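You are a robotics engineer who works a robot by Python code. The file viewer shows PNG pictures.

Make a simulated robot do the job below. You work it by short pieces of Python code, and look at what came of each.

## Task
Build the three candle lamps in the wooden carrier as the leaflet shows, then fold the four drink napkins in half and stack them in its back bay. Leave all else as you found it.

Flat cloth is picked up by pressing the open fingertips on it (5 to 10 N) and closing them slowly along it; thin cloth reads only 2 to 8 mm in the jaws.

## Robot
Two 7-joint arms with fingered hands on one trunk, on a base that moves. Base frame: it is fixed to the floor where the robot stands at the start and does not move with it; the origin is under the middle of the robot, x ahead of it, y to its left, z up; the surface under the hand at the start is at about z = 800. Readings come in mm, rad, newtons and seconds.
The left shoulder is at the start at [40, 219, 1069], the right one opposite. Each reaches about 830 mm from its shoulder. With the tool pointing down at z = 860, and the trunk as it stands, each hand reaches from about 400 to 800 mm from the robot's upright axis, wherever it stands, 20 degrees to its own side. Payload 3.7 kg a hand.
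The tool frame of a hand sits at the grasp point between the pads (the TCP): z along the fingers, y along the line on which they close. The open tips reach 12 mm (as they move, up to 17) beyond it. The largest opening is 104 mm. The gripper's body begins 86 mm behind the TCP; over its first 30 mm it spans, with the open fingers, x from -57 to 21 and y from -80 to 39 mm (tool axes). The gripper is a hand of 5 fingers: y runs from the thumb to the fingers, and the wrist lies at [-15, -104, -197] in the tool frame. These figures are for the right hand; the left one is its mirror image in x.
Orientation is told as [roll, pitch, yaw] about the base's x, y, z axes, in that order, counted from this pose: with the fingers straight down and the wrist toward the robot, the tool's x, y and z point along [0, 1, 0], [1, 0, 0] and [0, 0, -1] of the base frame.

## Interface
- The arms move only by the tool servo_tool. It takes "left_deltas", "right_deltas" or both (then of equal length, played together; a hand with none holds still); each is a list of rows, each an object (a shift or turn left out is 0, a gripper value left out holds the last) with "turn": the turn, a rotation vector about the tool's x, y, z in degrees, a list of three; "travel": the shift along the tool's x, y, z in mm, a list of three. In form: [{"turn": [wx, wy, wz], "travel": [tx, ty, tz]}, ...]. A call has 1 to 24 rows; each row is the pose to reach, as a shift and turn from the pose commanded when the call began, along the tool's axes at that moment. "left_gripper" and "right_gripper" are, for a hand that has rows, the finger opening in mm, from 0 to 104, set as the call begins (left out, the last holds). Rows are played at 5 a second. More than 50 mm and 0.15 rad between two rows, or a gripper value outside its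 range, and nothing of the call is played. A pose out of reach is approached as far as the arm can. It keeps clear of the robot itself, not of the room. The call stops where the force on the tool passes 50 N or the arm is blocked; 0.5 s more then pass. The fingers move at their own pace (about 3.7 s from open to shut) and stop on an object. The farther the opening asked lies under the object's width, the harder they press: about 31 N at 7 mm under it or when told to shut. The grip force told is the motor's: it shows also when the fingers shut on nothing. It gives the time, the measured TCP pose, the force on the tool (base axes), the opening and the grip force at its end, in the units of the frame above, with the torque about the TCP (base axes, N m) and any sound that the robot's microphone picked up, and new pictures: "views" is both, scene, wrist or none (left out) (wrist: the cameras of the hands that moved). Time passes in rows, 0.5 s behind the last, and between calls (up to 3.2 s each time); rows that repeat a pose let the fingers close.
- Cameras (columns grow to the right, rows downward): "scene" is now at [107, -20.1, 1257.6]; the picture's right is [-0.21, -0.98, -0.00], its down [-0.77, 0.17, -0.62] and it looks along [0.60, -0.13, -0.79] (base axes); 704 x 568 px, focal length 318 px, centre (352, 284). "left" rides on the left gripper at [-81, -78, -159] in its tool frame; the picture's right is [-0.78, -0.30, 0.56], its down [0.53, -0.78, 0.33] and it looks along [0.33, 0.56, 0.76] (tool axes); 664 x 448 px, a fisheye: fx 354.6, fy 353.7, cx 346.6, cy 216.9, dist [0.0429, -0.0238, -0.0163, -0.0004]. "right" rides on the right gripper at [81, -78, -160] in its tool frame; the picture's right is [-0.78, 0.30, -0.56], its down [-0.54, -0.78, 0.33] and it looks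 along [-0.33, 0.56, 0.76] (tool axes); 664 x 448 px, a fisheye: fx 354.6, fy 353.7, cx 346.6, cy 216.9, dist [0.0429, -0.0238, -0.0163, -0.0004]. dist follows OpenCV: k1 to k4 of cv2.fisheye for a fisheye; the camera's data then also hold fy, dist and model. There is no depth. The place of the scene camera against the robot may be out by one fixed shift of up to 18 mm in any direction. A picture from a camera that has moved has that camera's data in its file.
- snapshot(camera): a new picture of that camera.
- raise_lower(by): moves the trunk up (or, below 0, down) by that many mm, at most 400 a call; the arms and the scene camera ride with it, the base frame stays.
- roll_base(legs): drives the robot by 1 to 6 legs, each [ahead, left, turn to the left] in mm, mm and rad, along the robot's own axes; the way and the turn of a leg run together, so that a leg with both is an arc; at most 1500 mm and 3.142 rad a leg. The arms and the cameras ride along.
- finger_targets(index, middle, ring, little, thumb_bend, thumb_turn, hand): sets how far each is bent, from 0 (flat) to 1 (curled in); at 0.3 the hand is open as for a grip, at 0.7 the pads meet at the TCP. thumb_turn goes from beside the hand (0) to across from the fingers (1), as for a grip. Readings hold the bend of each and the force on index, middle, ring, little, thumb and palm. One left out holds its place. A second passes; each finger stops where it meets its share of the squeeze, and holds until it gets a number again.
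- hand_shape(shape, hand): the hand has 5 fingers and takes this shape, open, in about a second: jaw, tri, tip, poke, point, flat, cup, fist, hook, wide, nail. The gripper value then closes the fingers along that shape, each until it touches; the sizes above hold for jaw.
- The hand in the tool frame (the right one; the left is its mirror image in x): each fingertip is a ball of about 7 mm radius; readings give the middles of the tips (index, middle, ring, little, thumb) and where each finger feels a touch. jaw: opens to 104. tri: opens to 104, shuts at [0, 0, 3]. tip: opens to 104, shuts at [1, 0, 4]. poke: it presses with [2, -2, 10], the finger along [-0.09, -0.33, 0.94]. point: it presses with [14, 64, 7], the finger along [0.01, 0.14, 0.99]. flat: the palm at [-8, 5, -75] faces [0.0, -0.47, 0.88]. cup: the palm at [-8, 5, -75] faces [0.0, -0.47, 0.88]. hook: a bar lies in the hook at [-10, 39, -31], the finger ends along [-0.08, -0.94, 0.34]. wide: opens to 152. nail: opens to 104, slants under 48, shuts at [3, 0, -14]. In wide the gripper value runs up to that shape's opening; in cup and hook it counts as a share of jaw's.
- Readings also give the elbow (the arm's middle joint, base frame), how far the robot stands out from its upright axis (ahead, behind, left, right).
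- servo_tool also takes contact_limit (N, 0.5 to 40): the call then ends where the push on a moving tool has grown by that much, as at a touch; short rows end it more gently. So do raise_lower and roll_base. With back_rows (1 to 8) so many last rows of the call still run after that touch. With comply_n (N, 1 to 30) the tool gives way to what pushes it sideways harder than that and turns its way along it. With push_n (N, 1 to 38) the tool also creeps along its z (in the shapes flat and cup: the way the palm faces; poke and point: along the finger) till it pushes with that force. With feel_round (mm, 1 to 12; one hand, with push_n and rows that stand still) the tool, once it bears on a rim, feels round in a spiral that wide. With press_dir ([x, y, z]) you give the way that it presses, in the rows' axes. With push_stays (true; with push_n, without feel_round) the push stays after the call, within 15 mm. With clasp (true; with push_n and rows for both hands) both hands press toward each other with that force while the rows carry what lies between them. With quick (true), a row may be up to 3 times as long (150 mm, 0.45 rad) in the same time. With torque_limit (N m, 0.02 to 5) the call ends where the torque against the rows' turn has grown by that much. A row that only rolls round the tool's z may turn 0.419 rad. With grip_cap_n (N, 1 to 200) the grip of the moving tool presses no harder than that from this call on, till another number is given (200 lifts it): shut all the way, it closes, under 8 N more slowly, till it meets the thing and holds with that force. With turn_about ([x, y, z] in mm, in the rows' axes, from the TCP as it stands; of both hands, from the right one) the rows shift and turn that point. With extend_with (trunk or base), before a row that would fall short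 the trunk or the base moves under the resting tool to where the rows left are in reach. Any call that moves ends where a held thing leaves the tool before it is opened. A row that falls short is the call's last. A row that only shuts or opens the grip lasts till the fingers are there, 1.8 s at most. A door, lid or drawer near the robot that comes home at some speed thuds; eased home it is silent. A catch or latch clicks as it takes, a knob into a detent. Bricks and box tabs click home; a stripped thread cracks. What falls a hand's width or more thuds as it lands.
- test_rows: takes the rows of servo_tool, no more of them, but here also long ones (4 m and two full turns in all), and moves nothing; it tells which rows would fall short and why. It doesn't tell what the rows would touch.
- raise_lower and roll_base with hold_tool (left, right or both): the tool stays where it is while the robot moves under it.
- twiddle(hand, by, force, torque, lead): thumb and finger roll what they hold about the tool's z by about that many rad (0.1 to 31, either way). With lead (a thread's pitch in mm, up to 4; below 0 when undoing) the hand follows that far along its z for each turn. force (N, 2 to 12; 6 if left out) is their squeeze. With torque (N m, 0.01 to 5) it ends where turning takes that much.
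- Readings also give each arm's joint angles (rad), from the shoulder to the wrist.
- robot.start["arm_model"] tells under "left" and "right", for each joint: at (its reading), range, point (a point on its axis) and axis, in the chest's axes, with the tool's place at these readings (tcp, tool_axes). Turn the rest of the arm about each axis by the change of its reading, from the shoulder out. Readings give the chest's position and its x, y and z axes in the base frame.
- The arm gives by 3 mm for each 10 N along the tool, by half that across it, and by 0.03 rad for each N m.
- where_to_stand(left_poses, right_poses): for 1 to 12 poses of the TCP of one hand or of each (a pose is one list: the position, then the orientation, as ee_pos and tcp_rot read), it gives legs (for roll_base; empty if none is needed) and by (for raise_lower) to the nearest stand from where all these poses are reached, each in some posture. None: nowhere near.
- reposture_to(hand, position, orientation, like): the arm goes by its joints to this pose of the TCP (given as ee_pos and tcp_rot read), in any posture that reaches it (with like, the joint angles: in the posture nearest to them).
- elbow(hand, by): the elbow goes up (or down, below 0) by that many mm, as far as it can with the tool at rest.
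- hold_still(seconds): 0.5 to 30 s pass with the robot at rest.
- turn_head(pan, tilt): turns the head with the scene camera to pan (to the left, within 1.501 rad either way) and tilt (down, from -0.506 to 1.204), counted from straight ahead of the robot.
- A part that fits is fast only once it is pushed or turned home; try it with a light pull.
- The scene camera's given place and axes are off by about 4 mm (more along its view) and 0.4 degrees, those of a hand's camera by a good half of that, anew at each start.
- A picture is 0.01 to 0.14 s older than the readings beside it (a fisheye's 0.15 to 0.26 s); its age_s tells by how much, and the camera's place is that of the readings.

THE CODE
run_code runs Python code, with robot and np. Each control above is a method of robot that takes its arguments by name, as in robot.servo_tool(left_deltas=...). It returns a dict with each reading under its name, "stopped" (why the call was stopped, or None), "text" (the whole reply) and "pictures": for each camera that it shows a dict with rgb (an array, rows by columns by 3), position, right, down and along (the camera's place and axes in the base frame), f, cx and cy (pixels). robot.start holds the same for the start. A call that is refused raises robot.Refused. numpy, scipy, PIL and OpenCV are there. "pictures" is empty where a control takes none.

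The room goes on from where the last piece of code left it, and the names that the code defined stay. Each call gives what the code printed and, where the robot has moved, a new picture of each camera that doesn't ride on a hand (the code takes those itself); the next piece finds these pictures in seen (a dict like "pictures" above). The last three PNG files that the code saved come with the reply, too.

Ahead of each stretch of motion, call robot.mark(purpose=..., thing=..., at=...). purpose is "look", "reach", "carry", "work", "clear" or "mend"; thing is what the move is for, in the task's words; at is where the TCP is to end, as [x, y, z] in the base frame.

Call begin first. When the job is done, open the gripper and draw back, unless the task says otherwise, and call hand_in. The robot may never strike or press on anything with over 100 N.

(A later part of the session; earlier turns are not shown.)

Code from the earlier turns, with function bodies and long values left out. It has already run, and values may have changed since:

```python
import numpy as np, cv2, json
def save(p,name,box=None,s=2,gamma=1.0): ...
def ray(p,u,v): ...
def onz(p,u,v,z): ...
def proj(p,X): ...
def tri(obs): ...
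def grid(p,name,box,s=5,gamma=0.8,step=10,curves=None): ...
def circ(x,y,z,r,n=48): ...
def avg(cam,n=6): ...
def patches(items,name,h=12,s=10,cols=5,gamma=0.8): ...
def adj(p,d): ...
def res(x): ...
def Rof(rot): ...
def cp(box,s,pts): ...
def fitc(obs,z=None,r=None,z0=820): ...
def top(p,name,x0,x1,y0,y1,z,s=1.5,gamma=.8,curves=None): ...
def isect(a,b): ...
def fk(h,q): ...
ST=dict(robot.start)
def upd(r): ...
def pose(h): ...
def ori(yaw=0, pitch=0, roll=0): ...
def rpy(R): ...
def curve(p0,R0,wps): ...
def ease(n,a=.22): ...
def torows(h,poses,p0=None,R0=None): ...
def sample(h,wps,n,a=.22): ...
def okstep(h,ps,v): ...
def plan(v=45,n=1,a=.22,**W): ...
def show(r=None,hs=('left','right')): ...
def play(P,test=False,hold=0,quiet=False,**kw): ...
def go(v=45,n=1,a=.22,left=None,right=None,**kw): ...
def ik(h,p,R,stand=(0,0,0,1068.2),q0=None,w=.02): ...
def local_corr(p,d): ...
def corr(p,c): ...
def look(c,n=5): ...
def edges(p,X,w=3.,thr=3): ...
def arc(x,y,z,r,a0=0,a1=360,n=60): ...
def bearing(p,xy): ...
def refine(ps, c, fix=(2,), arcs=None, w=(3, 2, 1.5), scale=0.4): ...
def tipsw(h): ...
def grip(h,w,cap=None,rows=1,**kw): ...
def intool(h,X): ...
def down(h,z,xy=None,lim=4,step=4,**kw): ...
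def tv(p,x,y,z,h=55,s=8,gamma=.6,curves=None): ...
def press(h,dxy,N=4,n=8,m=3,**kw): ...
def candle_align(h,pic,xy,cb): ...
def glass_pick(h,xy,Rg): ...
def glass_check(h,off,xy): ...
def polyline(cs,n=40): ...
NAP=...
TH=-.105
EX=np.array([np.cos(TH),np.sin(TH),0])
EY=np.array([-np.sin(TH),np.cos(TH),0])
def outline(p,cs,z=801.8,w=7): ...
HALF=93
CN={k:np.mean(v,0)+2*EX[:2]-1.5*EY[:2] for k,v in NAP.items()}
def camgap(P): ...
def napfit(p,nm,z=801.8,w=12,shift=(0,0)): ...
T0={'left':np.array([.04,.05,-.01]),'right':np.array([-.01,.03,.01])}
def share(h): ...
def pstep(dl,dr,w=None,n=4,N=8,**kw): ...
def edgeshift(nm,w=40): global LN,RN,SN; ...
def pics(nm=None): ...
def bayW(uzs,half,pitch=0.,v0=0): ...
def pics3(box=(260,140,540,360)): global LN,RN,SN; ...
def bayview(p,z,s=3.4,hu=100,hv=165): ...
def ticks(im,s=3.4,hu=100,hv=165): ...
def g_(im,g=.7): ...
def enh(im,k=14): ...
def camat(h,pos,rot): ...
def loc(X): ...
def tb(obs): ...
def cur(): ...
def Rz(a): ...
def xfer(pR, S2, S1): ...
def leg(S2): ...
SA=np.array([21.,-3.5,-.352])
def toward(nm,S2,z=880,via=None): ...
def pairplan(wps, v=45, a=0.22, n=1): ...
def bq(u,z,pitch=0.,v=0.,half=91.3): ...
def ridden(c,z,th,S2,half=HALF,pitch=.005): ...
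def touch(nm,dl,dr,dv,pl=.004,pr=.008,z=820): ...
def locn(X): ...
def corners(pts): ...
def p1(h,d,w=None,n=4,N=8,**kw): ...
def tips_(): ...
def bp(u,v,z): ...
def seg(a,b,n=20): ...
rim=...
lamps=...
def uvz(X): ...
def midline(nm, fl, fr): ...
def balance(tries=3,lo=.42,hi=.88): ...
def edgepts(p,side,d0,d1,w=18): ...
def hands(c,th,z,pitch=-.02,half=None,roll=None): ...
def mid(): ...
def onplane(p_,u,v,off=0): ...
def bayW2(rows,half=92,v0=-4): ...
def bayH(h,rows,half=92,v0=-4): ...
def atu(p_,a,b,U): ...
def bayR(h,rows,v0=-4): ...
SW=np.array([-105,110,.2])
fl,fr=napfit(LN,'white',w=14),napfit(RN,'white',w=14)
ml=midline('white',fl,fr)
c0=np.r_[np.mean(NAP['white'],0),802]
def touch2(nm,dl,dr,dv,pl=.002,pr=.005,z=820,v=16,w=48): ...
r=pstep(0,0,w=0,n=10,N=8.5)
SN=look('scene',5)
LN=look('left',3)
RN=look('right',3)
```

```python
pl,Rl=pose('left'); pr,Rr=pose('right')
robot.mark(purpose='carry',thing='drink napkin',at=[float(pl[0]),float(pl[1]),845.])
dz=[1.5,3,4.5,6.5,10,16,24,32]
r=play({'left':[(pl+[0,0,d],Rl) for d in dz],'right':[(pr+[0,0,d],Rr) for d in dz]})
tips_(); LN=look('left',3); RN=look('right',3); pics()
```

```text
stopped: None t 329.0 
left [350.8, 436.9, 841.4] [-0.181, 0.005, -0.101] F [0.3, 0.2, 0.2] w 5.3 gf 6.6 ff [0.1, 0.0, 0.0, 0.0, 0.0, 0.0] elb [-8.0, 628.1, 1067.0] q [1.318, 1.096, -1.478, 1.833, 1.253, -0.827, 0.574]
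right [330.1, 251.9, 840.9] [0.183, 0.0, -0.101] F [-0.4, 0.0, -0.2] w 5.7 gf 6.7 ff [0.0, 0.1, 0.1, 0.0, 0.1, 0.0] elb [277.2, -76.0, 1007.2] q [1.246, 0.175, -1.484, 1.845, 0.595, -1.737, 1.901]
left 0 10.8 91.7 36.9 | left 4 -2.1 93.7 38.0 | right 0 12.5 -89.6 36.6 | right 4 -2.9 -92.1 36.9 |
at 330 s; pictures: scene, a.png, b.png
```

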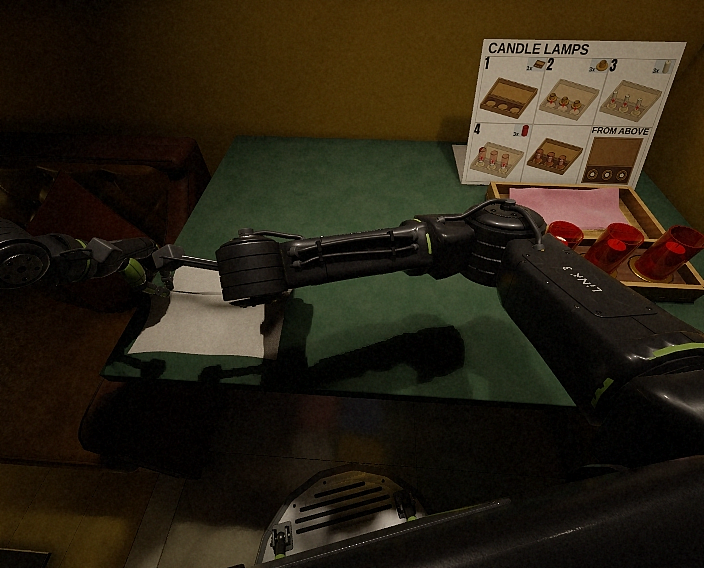

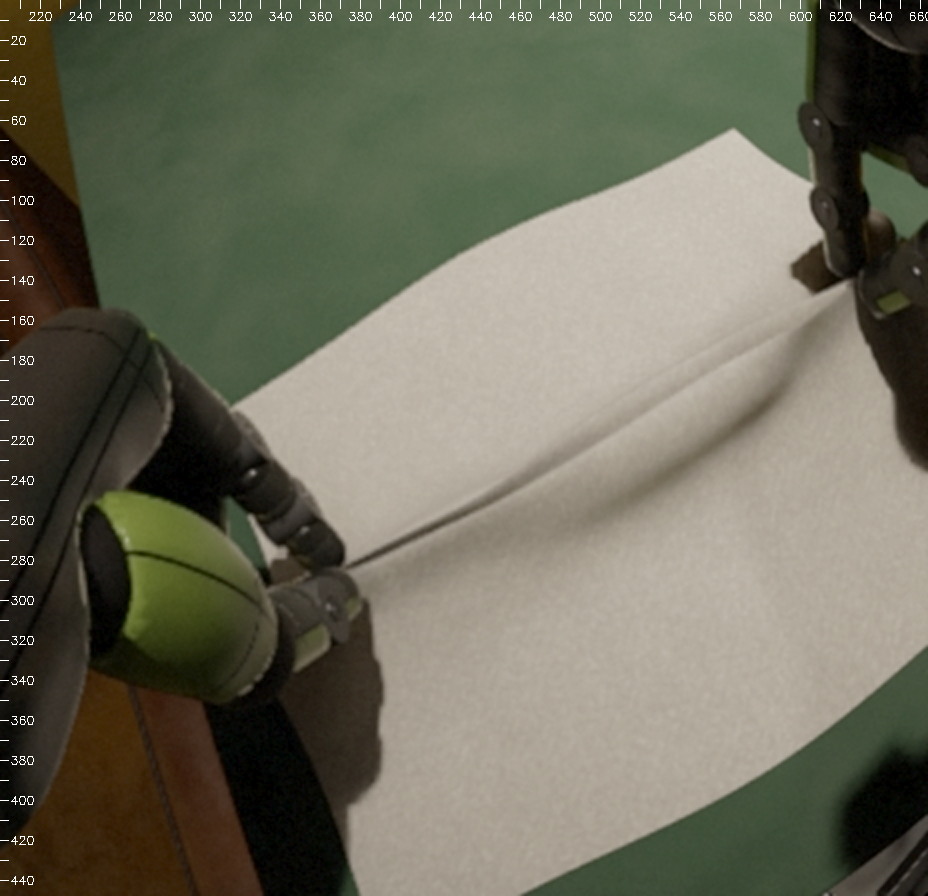

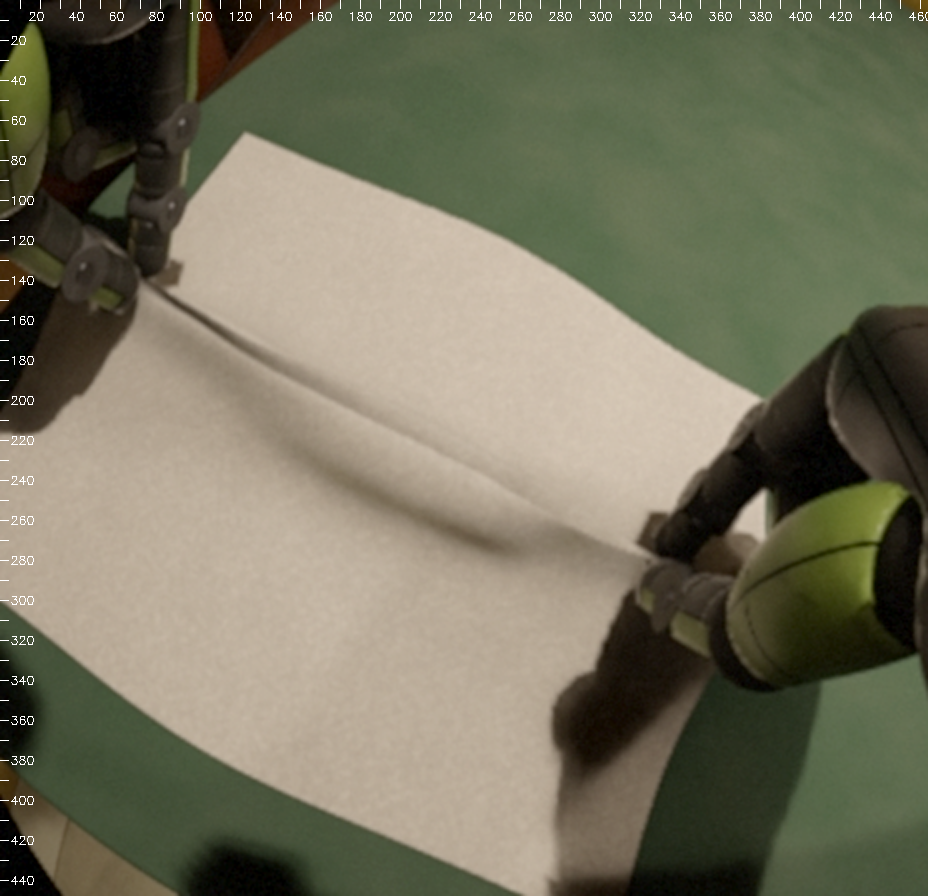

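```python
OFFS={'left':(3.,0.),'right':(0.,0.)}
m,th,hf=mid(); print(m,th,hf)
P=pairplan([(m[0],m[1],915,th,0,92.2),(m[0]+12,m[1]-10,960,th+.04,0,92.2),(383,308,976,0.08,0,92.2)],v=26)
print(camgap(P)); t=play(P,test=True)
if 'every row' in t['text']:
    robot.mark(purpose='carry',thing='drink napkin',at=[float(x) for x in P['left'][-1][0]])
    r=play(P)
    if not r['stopped'] and min(ST['left_gripper_width'],ST['right_gripper_width'])>1.5:
        robot.mark(purpose='carry',thing='drink napkin',at=[590.,-5.,976.])
        r=upd(robot.roll_base(legs=[leg(SA)])); show(r); print(cur(),mid())
    SN=look('scene',5); LN=look('left',3); RN=look('right',3)
    grid(SN,'c.png',(120,150,520,330),3,gamma=.55,curves=rim+lamps); grid(RN,'b.png',(0,0,664,448),2,gamma=.6,curves=rim+lamps); grid(SN,'a.png',(280,160,460,280),7,gamma=.6)
```

```text
[338.96 344.55 841.15] -0.09531232933453608 93.07368376087884
[84. 84. 83. 83. 82. 82. 82. 82. 82.]
9 rows: every row is in reach
left fingertips at the last pose, as now bent (base frame): [[384.0, 397.0, 973.0], [376.0, 417.0, 1032.0], [373.0, 435.0, 1035.0], [370.0, 448.0, 1038.0], [372.0, 399.0, 975.0]]
right fingertips at the last pose, as now bent (base frame): [[396.0, 219.0, 974.0], [390.0, 197.0, 1033.0], [389.0, 179.0, 1037.0], [389.0, 167.0, 1040.0], [383.0, 216.0, 975.0]]
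stopped: stopped in row 1 (left hand): the held thing left the tool; the commanded pose is now the measured one t 334.1 
left [351.3, 437.0, 849.4] [-0.181, 0.005, -0.101] F [0.2, 0.0, 0.3] w 0.0 gf 3.4 ff [0.0, 0.0, 0.1, 0.0, 0.1, 0.0] elb [-8.0, 627.9, 1068.9] q [1.33, 1.098, -1.47, 1.836, 1.265, -0.846, 0.571]
right [329.7, 251.8, 849.4] [0.182, 0.0, -0.101] F [-0.1, 0.4, 0.0] w 4.4 gf 6.8 ff [0.1, 0.0, 0.0, 0.1, 0.0, 0.1] elb [278.0, -76.0, 1009.9] q [1.257, 0.175, -1.468, 1.852, 0.609, -1.752, 1.895]
at 334 s; pictures: scene, c.png, b.png, a.png
```

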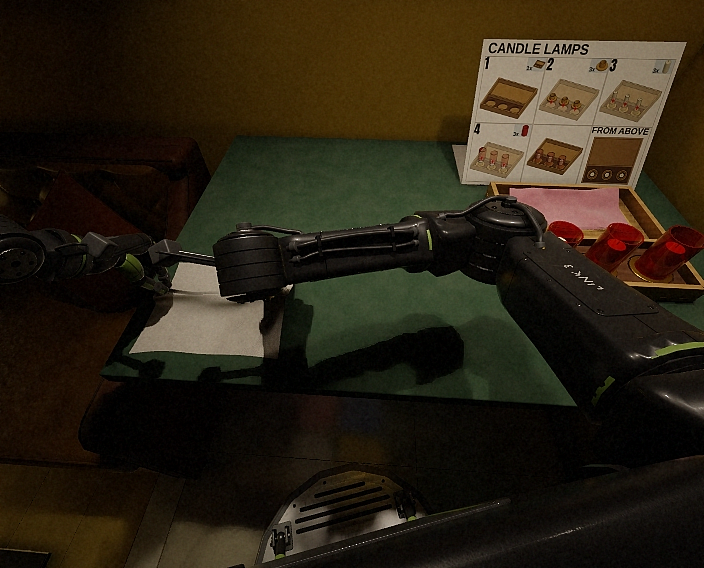

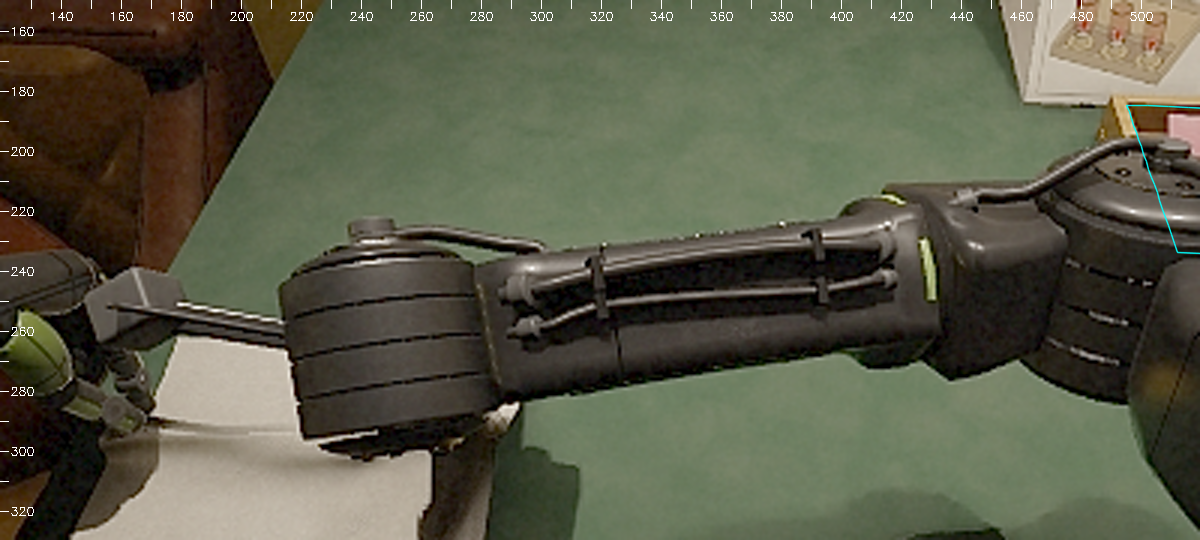

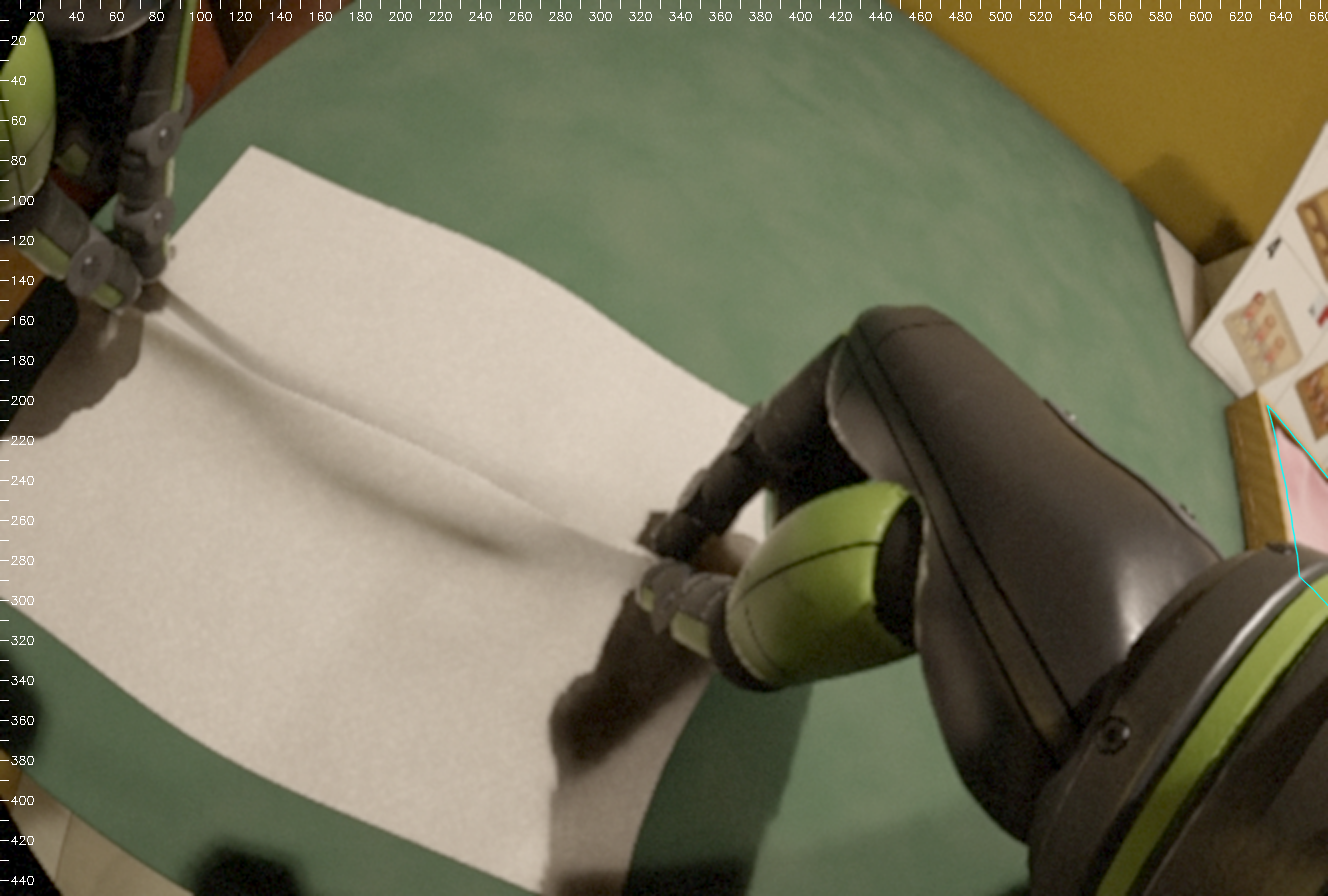

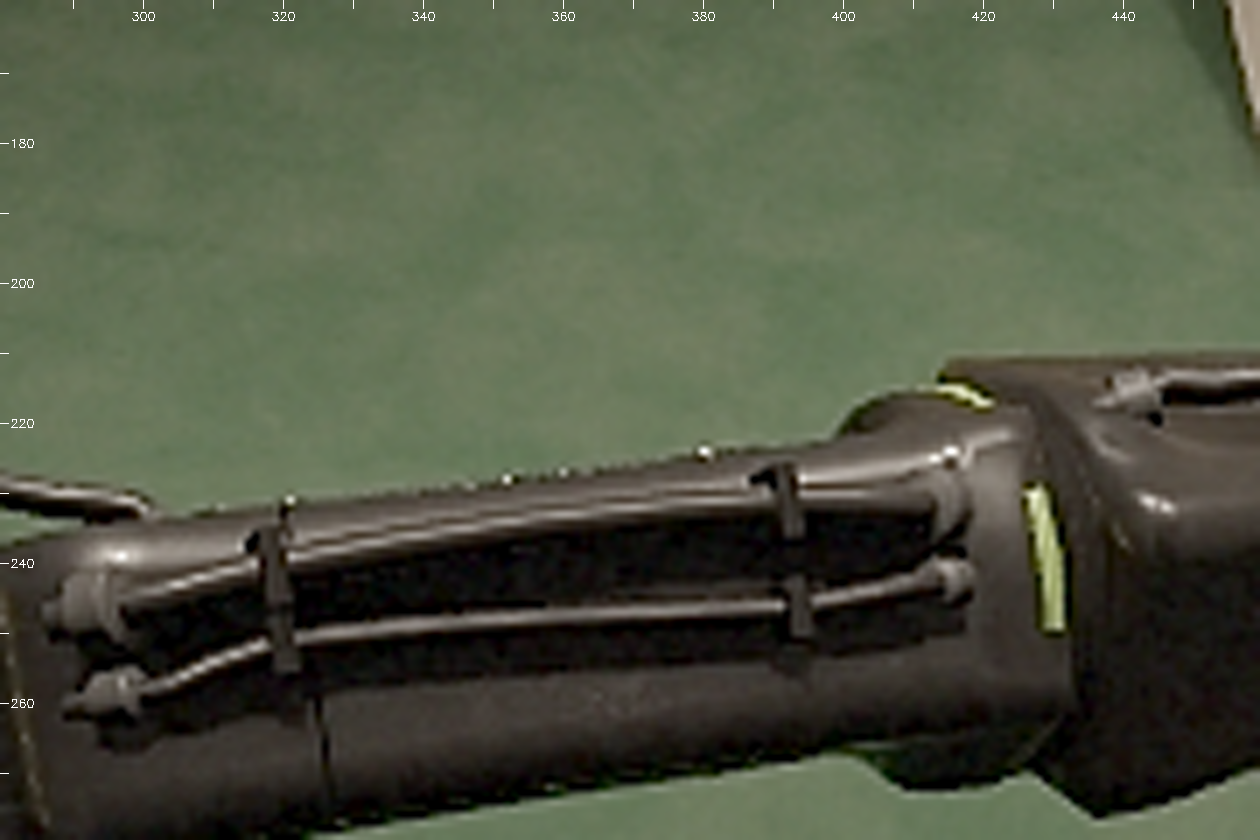

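```python
LN=look('left',6); RN=look('right',6); SN=look('scene',6); tips_()
grid(LN,'a.png',(300,210,480,370),5,gamma=.9); grid(RN,'b.png',(10,90,190,250),5,gamma=.9); grid(SN,'c.png',(115,245,245,370),7,gamma=.7)
print('near S',edgepts(SN,3,28,28,7)); print('far L',edgepts(LN,1,-20,-20,25)); print('far R',edgepts(RN,1,-20,-20,25))
```

```text
left 0 10.0 91.3 43.3 | left 4 -0.7 94.3 44.5 | right 0 11.9 -90.2 45.3 | right 4 -3.3 -92.3 45.4 | 
near S [[-115, -92], [-100, -92], [-85, -92], [-70, -91], [-55, -92], [-40, -93], [-25, -94], [-10, -95], [4, -95], [19, -95], [34, -94], [49, -95], [64, -95], [78, -96], [92, -99], [107, -102]]
far L [[-114, 104], [-99, 104], [-84, 104], [-70, 106], [-55, 108], [-40, 110], [-25, 112], [-10, 112], [5, 112], [20, 111], [35, 109], [50, 107], [65, 105], [80, 103], [94, 102], [109, 102]]
far R [[-99, 102], [-85, 102], [-70, 103], [-55, 105], [-40, 108], [-25, 110], [-10, 110], [5, 110], [19, 109], [34, 108], [49, 105], [63, 104], [78, 102], [93, 101], [108, 101]]
at 334 s; pictures: a.png, b.png, c.png
```

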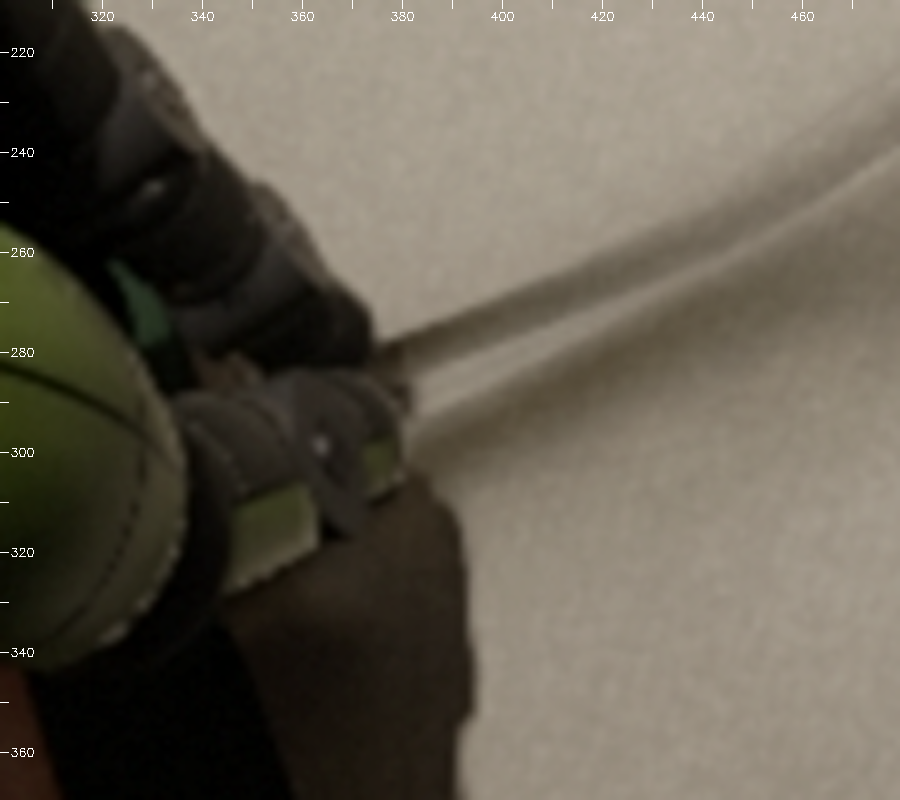

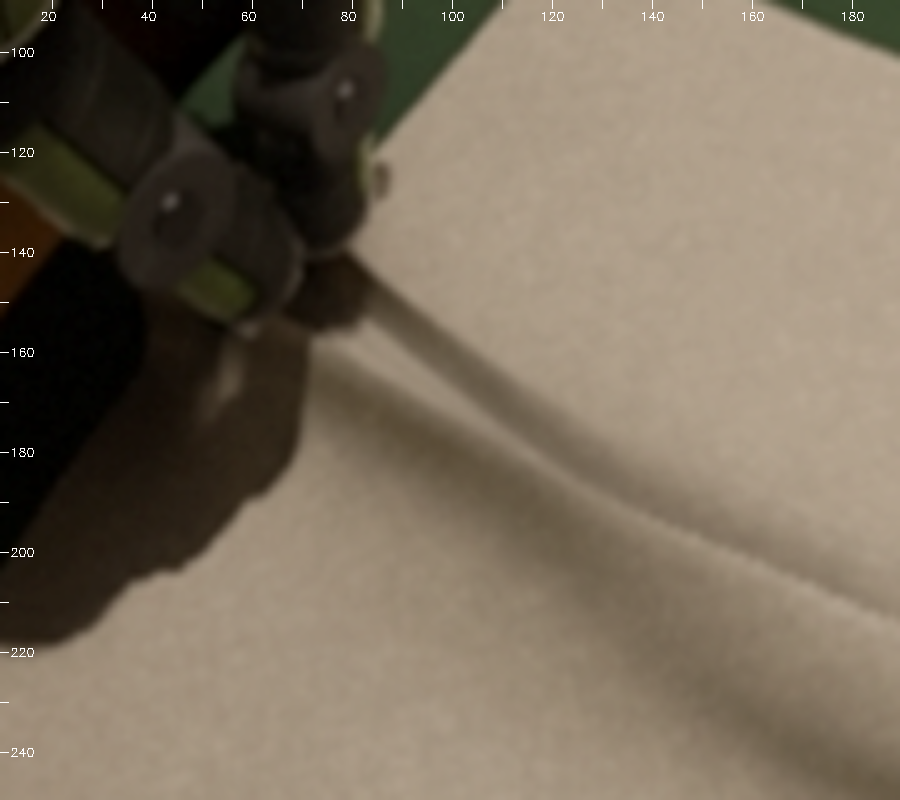

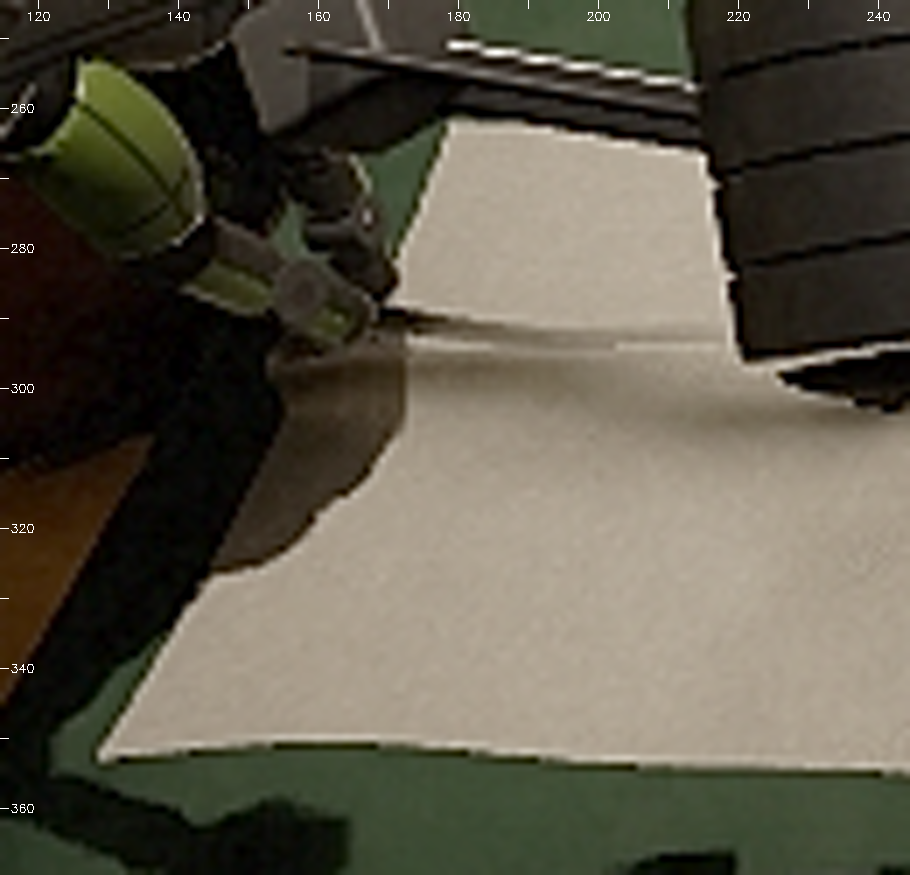

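```python
def crest(cs,cl,cr):
  for u,v in cs:
    out=[]
    for p_,cv in((LN,np.array(cl,float)),(RN,np.array(cr,float))):
        zs=np.arange(802,850,.25); Xs=np.array([onz(SN,u,v,z) for z in zs]); uv=proj(p_,Xs)
        k=np.polyfit(cv[:,0],cv[:,1],1); dd=uv[:,1]-np.polyval(k,uv[:,0]); i=np.abs(dd).argmin(); X=Xs[i]-c0; out.append([round(float(X@EX),1),round(float(X@EY),1),float(zs[i])])
    print(u,out)
print('far'); crest([(172,288.3),(178,289)],[(376,277.5),(400,270)],[(82,141),(100,156)])
print('near'); crest([(173,294.3),(180,294.5)],[(384,293),(400,286)],[(73,157),(90,168)])
```

```text
far
172 [[13.6, 85.7, 828.0], [16.0, 88.4, 824.5]]
178 [[7.8, 68.5, 835.5], [13.0, 74.1, 828.0]]
near
173 [[4.6, 82.4, 822.25], [4.7, 82.6, 822.0]]
180 [[2.4, 66.5, 826.5], [3.5, 67.8, 824.75]]
at 334 s; pictures: none, as the robot has not moved
```

```python
grid(LN,'a.png',(560,80,664,200),8,gamma=.55); grid(RN,'b.png',(280,220,410,340),7,gamma=.55); show()
print(ST['right_fingertips'])
```

```text
left [351.3, 437.0, 849.4] [-0.181, 0.005, -0.101] F [0.2, 0.0, 0.3] w 0.0 gf 3.4 ff [0.0, 0.0, 0.1, 0.0, 0.1, 0.0] elb [-8.0, 627.9, 1068.9] q [1.33, 1.098, -1.47, 1.836, 1.265, -0.846, 0.571]
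right [329.7, 251.8, 849.4] [0.182, 0.0, -0.101] F [-0.1, 0.4, 0.0] w 4.4 gf 6.8 ff [0.1, 0.0, 0.0, 0.1, 0.0, 0.1] elb [278.0, -76.0, 1009.9] q [1.257, 0.175, -1.468, 1.852, 0.609, -1.752, 1.895]
[[1.8, 6.7, 2.5], [-7.7, -2.1, -58.3], [-24.7, -4.2, -65.8], [-36.1, -5.0, -71.0], [-0.2, -8.5, 2.0]]
at 334 s; pictures: a.png, b.png
```

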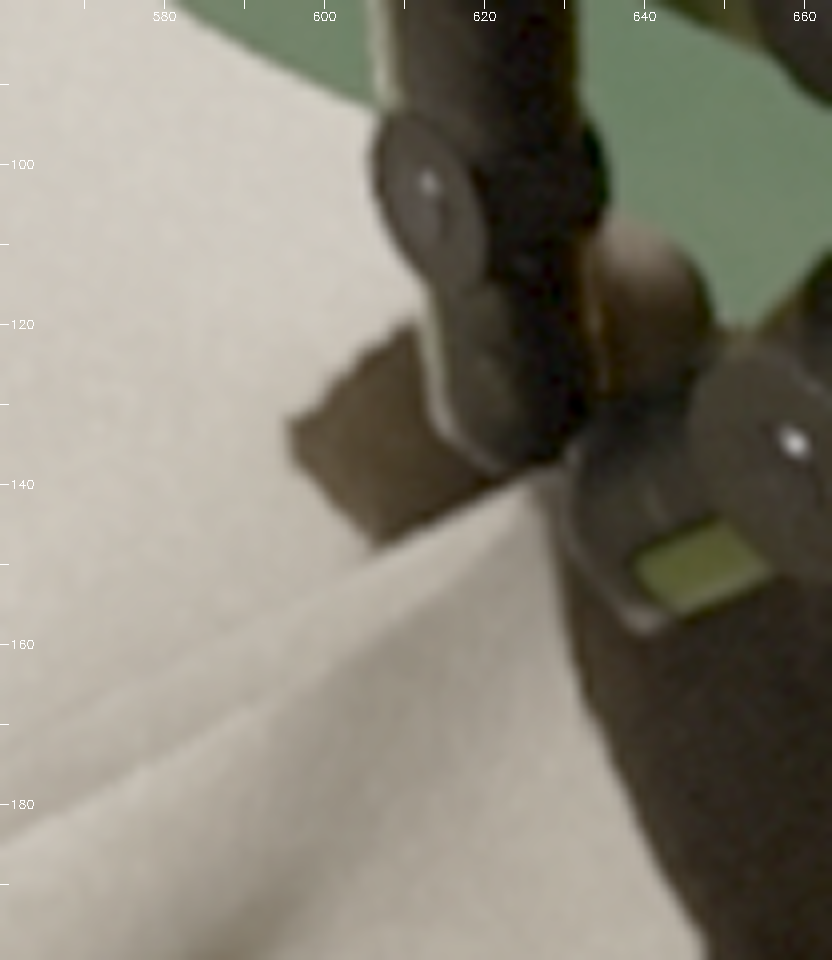

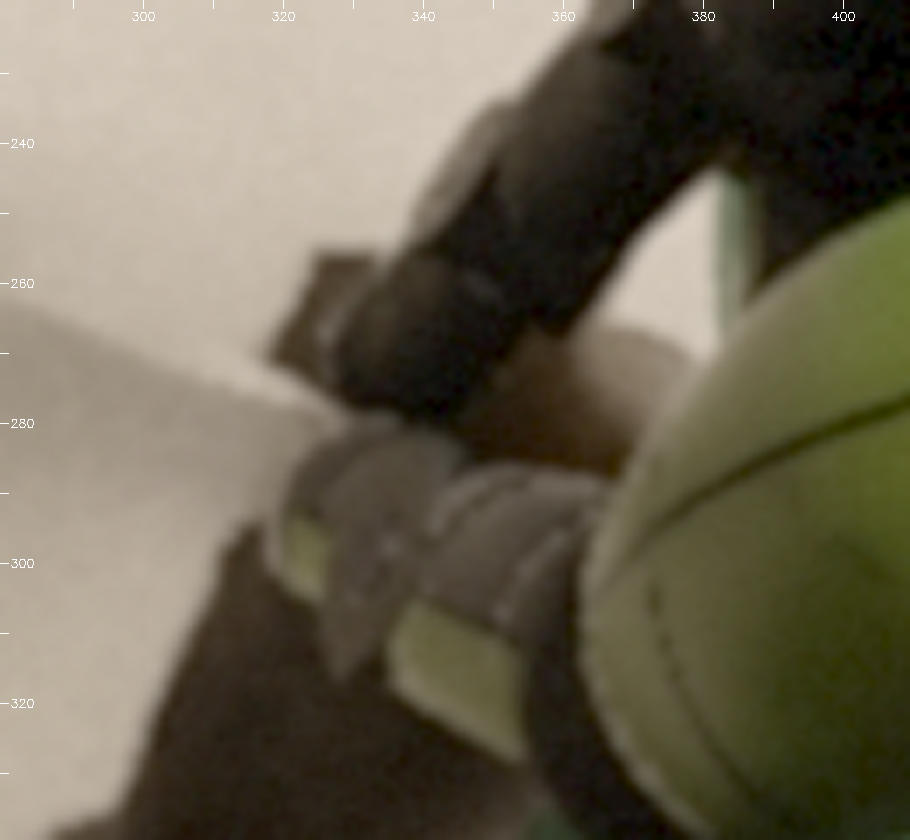

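```python
p,R=pose('left'); tg=c0+5.5*EX+94*EY; tg[2]=817; Rt=ori(TH,.008,-.18)
robot.mark(purpose='mend',thing='drink napkin',at=[float(tg[0]),float(tg[1]),815.])
ps=[(p+(tg-p)*u,Rt) for u in(0.02,.06,.15,.32,.55,.76,.92,1)]
r=play({'left':ps},left_gripper=32); T0['left']=np.array(ST['left_wrist_torque'])
r=p1('left',0,n=3,N=4); show(None,['right'])
tips_(); LN=look('left',3); RN=look('right',3); SN=look('scene',4)
grid(LN,'a.png',(300,210,480,370),5,gamma=.7); grid(RN,'b.png',(10,110,190,270),5,gamma=.7); grid(SN,'c.png',(115,245,245,370),7,gamma=.7)
print('near S',edgepts(SN,3,28,28,7)); print('far L',edgepts(LN,1,-20,-20,25))
```

```text
stopped: None t 336.2 
left [349.5, 437.1, 816.5] [-0.181, 0.007, -0.101] F [0.2, 0.0, 0.7] w 31.5 gf 0.1 ff [0.0, 0.0, 0.0, 0.0, 0.1, 0.0] elb [-8.1, 627.1, 1056.9] q [1.264, 1.087, -1.487, 1.813, 1.21, -0.778, 0.579]
t 337.3 None
  left [349.5, 436.3, 814.9] [-0.18, 0.004, -0.101] F [-0.1, 1.0, 4.5] T [-0.03, 0.06, -0.03] w 31.9 share [ 0.42 -0.2 ] tips [-0.3, 21.5, 3.8] [0.8, -24.3, 3.0] 0.0 0.4
right [329.7, 251.9, 849.4] [0.183, 0.0, -0.101] F [0.2, 0.5, 0.1] w 4.4 gf 7.1 ff [0.0, 0.0, 0.0, 0.1, 0.0, 0.1] elb [278.0, -76.0, 1009.9] q [1.257, 0.173, -1.468, 1.85, 0.609, -1.751, 1.895]
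left 0 27.0 92.3 9.1 | left 4 -18.8 93.3 9.9 | right 0 11.8 -90.1 45.3 | right 4 -3.3 -92.2 45.4 | 
near S [[-115, -93], [-100, -92], [-85, -92], [-70, -91], [-55, -92], [-40, -93], [-25, -94], [-10, -95], [4, -96], [19, -95], [34, -95], [49, -94], [63, -95], [78, -97], [92, -99], [106, -103]]
far L [[-113, 103], [-99, 103], [-84, 104], [-69, 105], [-54, 107], [-40, 109], [-25, 111], [-10, 112], [5, 112], [20, 111], [35, 109], [50, 107], [65, 105], [79, 103], [94, 102], [109, 102]]
at 337 s; pictures: scene, a.png, b.png, c.png
```

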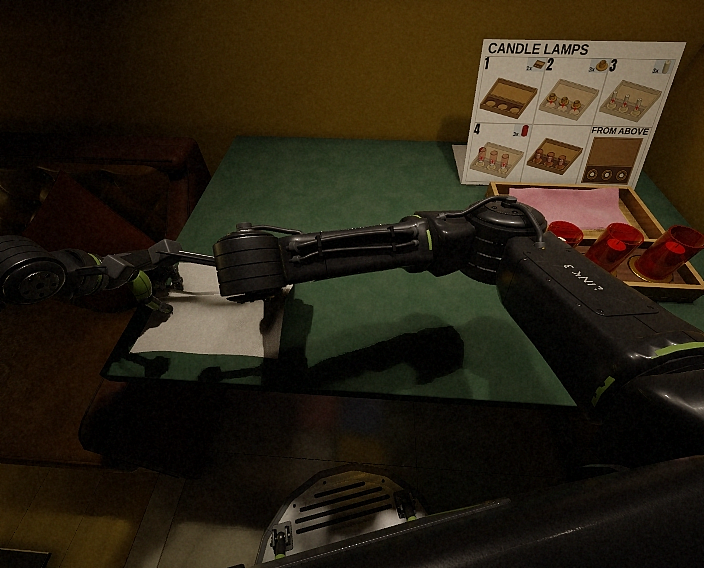

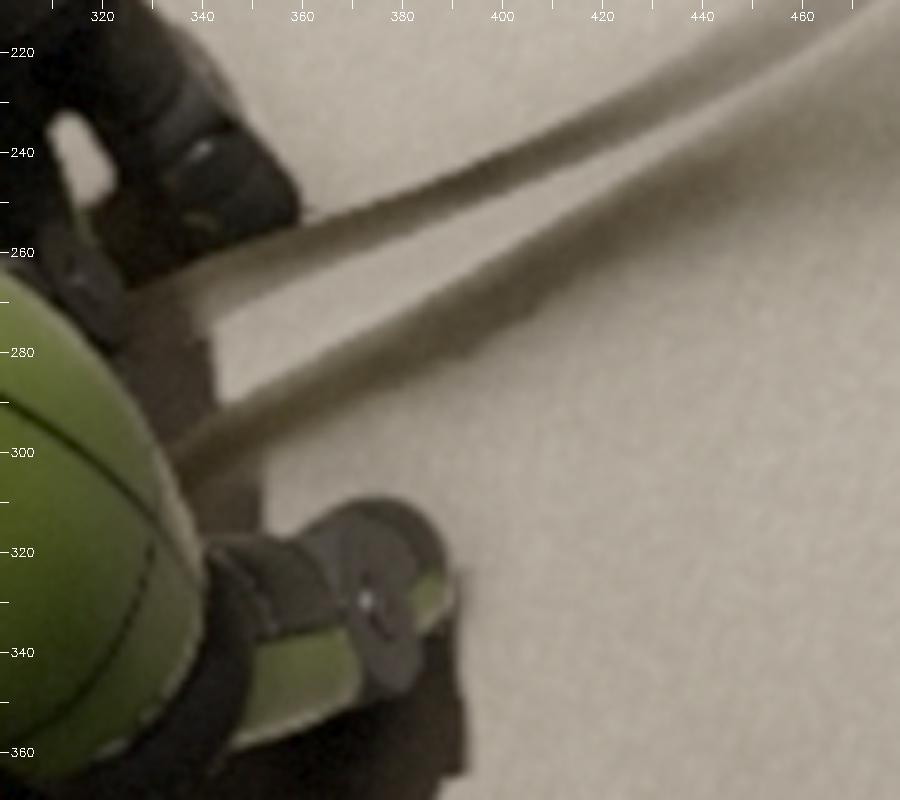

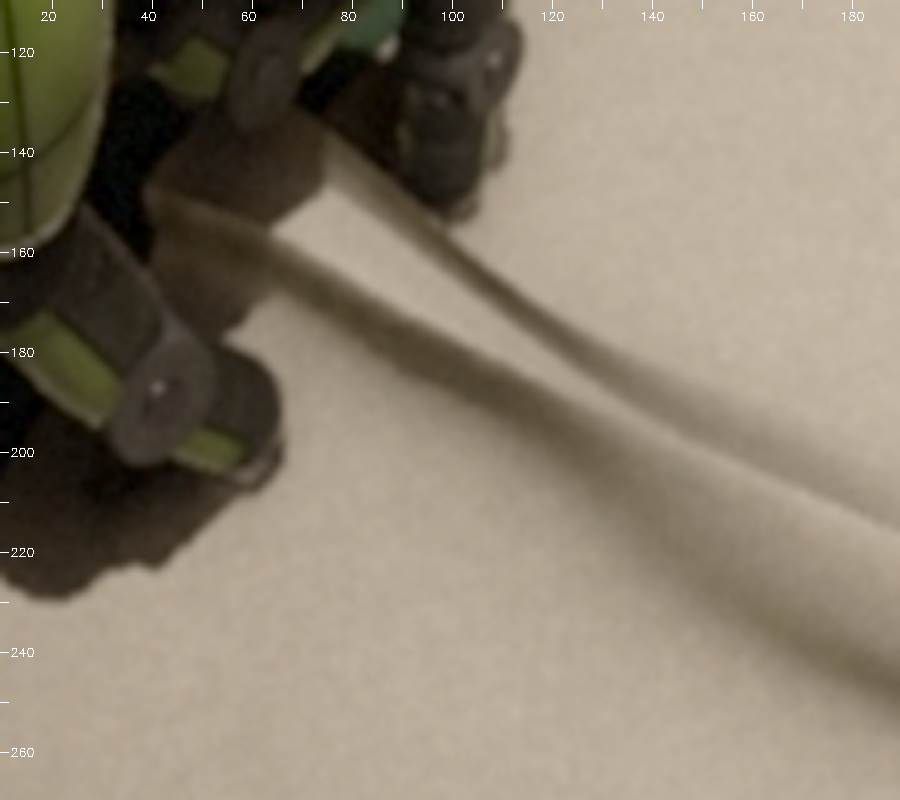

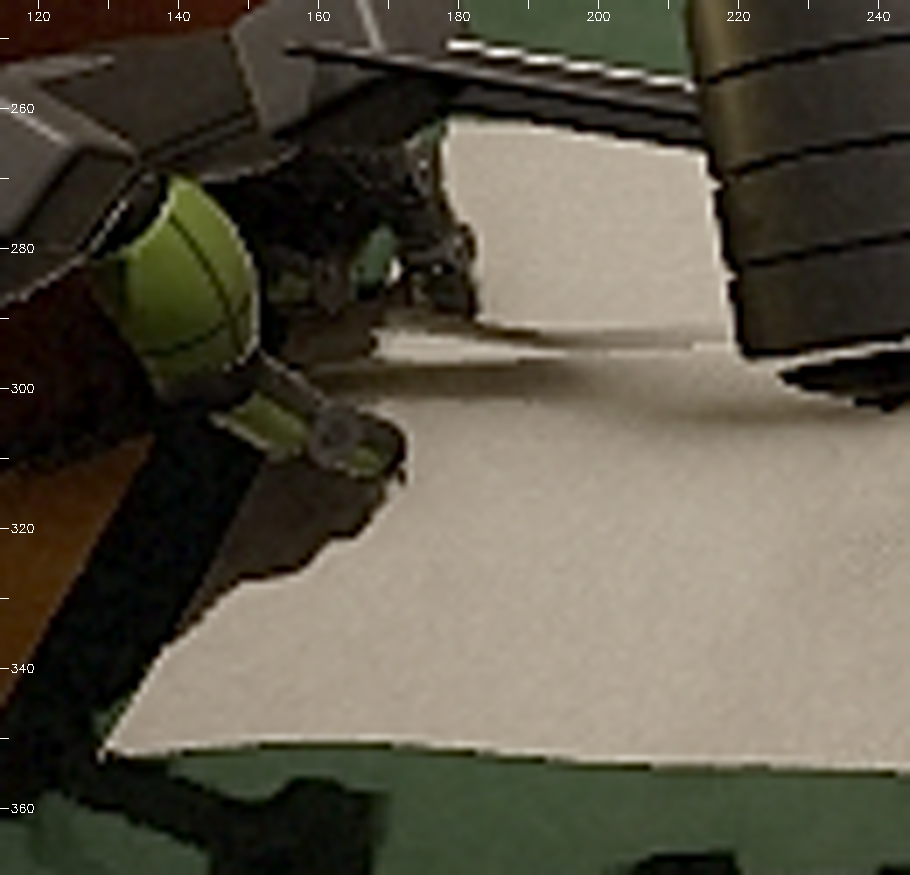

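```python
r=p1('left',0,w=0,n=8,N=4)
tips_(); LN=look('left',3); RN=look('right',3); SN=look('scene',4); show()
print('near S',edgepts(SN,3,28,38,7)); print('far L',edgepts(LN,1,-20,-30,25))
grid(LN,'a.png',(300,210,480,370),5,gamma=.7); grid(RN,'b.png',(10,110,190,270),5,gamma=.7)
```

```text
t 341.3 None
  left [349.5, 436.0, 814.1] [-0.181, 0.004, -0.101] F [4.9, 0.2, 2.6] T [0.01, 0.04, -0.03] w 5.3 share [1.79 4.9 ] tips [-0.9, 11.2, 3.1] [0.1, -1.6, 2.5] 0.0 0.0
left 0 16.7 91.4 9.2 | left 4 3.9 92.5 9.6 | right 0 11.6 -90.1 45.4 | right 4 -3.5 -92.2 45.5 | 
left [349.5, 436.0, 814.1] [-0.181, 0.004, -0.101] F [4.9, 0.2, 2.6] w 5.3 gf 14.9 ff [0.0, 0.0, 0.1, 0.0, 0.0, 0.0] elb [-6.8, 626.0, 1055.8] q [1.255, 1.084, -1.485, 1.812, 1.199, -0.771, 0.585]
right [329.5, 251.9, 849.5] [0.183, 0.0, -0.101] F [0.0, 0.4, 0.3] w 4.4 gf 6.4 ff [0.0, 0.0, 0.0, 0.0, 0.0, 0.1] elb [278.0, -76.0, 1009.9] q [1.257, 0.173, -1.468, 1.848, 0.609, -1.751, 1.895]
near S [[-115, -92], [-100, -90], [-85, -89], [-70, -88], [-55, -88], [-40, -89], [-25, -89], [-10, -89], [5, -89], [20, -88], [34, -88], [49, -87], [64, -86], [79, -86], [94, -87], [108, -90]]
far L [[-113, 103], [-99, 102], [-84, 102], [-69, 102], [-54, 103], [-39, 105], [-25, 107], [-10, 107], [5, 107], [20, 105], [35, 103], [50, 100], [64, 97], [79, 94], [94, 93], [109, 92]]
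at 342 s; pictures: scene, a.png, b.png
```

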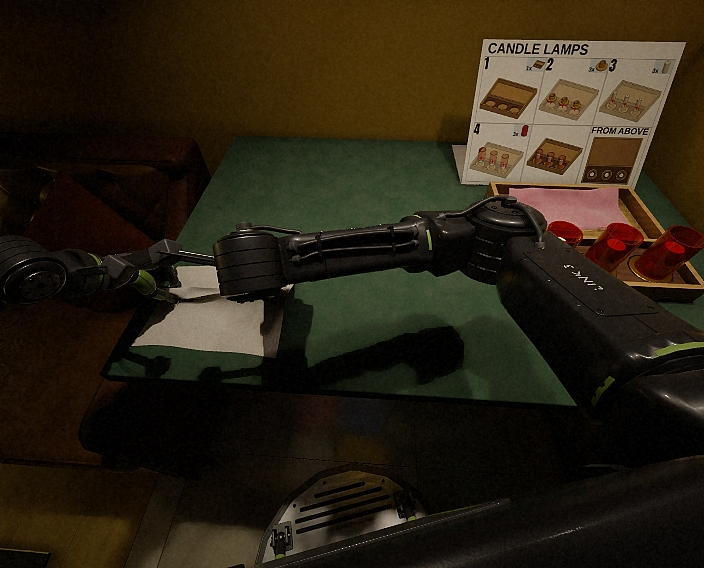

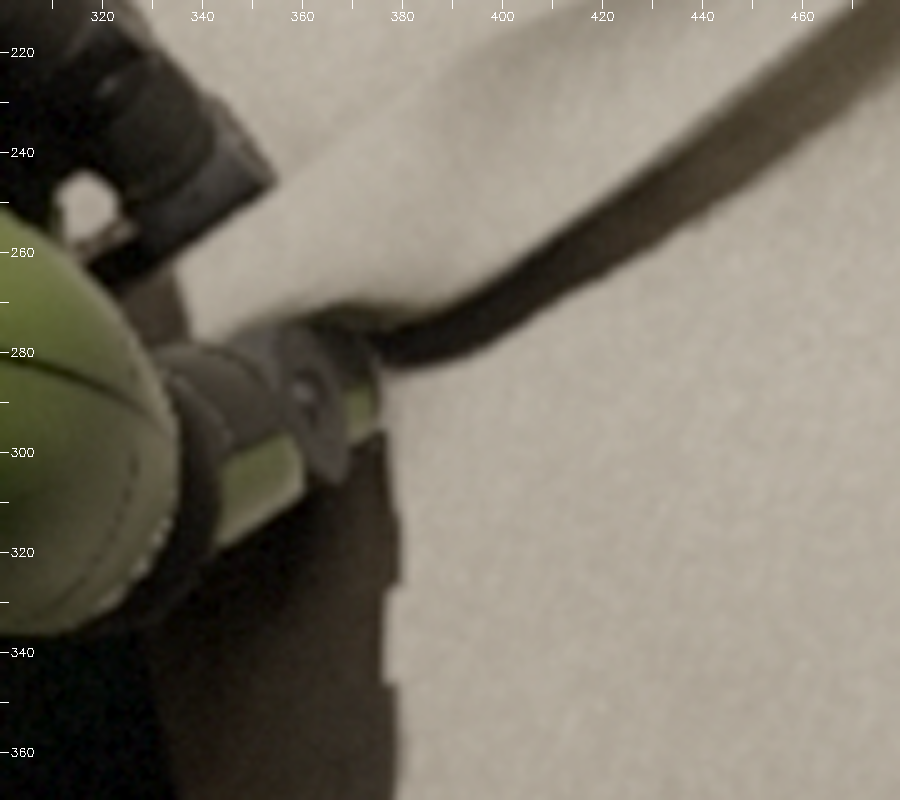

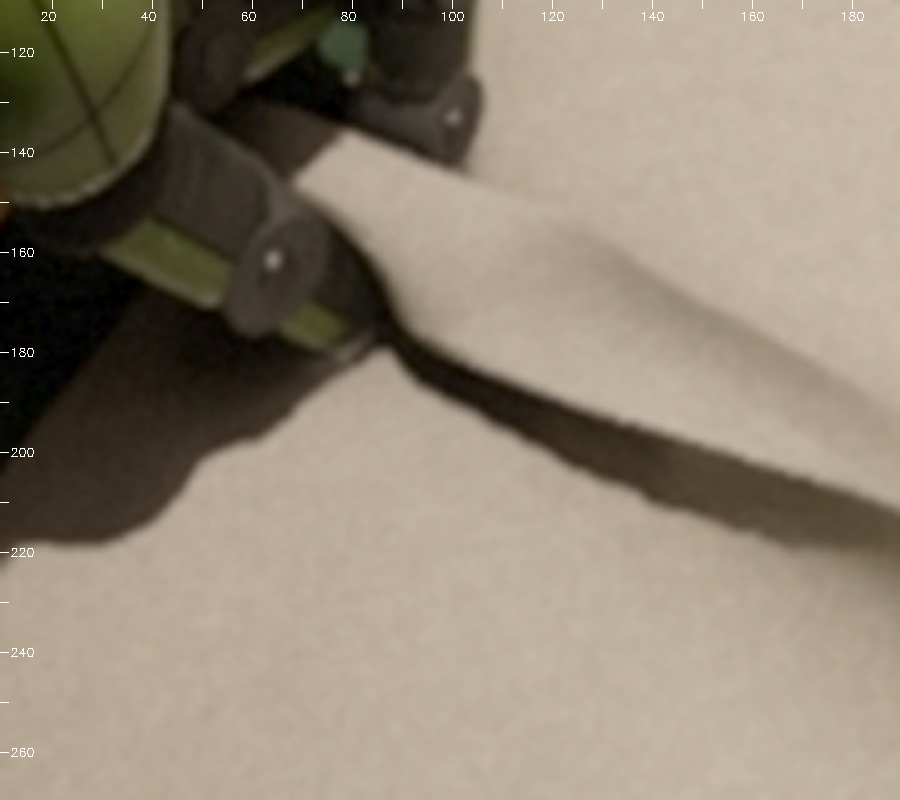

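```python
tn=[float(np.degrees(-.012)),0,0]
r=upd(robot.servo_tool(left_deltas=[{'travel':[0,0,-4]},{'travel':[0,0,-4.5],'turn':tn},{'travel':[0,0,-4],'turn':tn}],left_gripper=15)); T0['left']=np.array(ST['left_wrist_torque'])
r=p1('left',0,n=4,N=5); tips_()
LN=look('left',3); RN=look('right',3); SN=look('scene',4)
print('near S',edgepts(SN,3,28,38,7)[-5:]); print('far L',edgepts(LN,1,-20,-30,25)[-5:])
grid(LN,'a.png',(300,190,480,350),5,gamma=.7); grid(RN,'b.png',(10,110,190,270),5,gamma=.7); show(None,['right'])
```

```text
t 344.0 None
  left [349.3, 436.7, 815.2] [-0.18, -0.002, -0.101] F [-0.5, 1.1, 6.9] T [0.07, 0.21, -0.05] w 16.3 share [ 1.21 -0.6 ] tips [0.4, 14.1, 3.7] [-0.3, -16.3, 2.7] 0.0 0.1
left 0 19.4 93.3 9.5 | left 4 -11.0 92.7 10.6 | right 0 11.9 -90.0 45.3 | right 4 -3.3 -92.1 45.4 | 
near S [[49, -87], [64, -86], [79, -86], [94, -87], [108, -90]]
far L [[50, 100], [64, 97], [79, 95], [94, 93], [109, 92]]
right [329.8, 252.0, 849.4] [0.183, 0.0, -0.101] F [-0.1, 0.3, 0.1] w 4.4 gf 6.9 ff [0.0, 0.0, 0.1, 0.0, 0.0, 0.0] elb [278.0, -76.0, 1009.9] q [1.257, 0.173, -1.468, 1.85, 0.609, -1.751, 1.895]
at 344 s; pictures: scene, a.png, b.png
```

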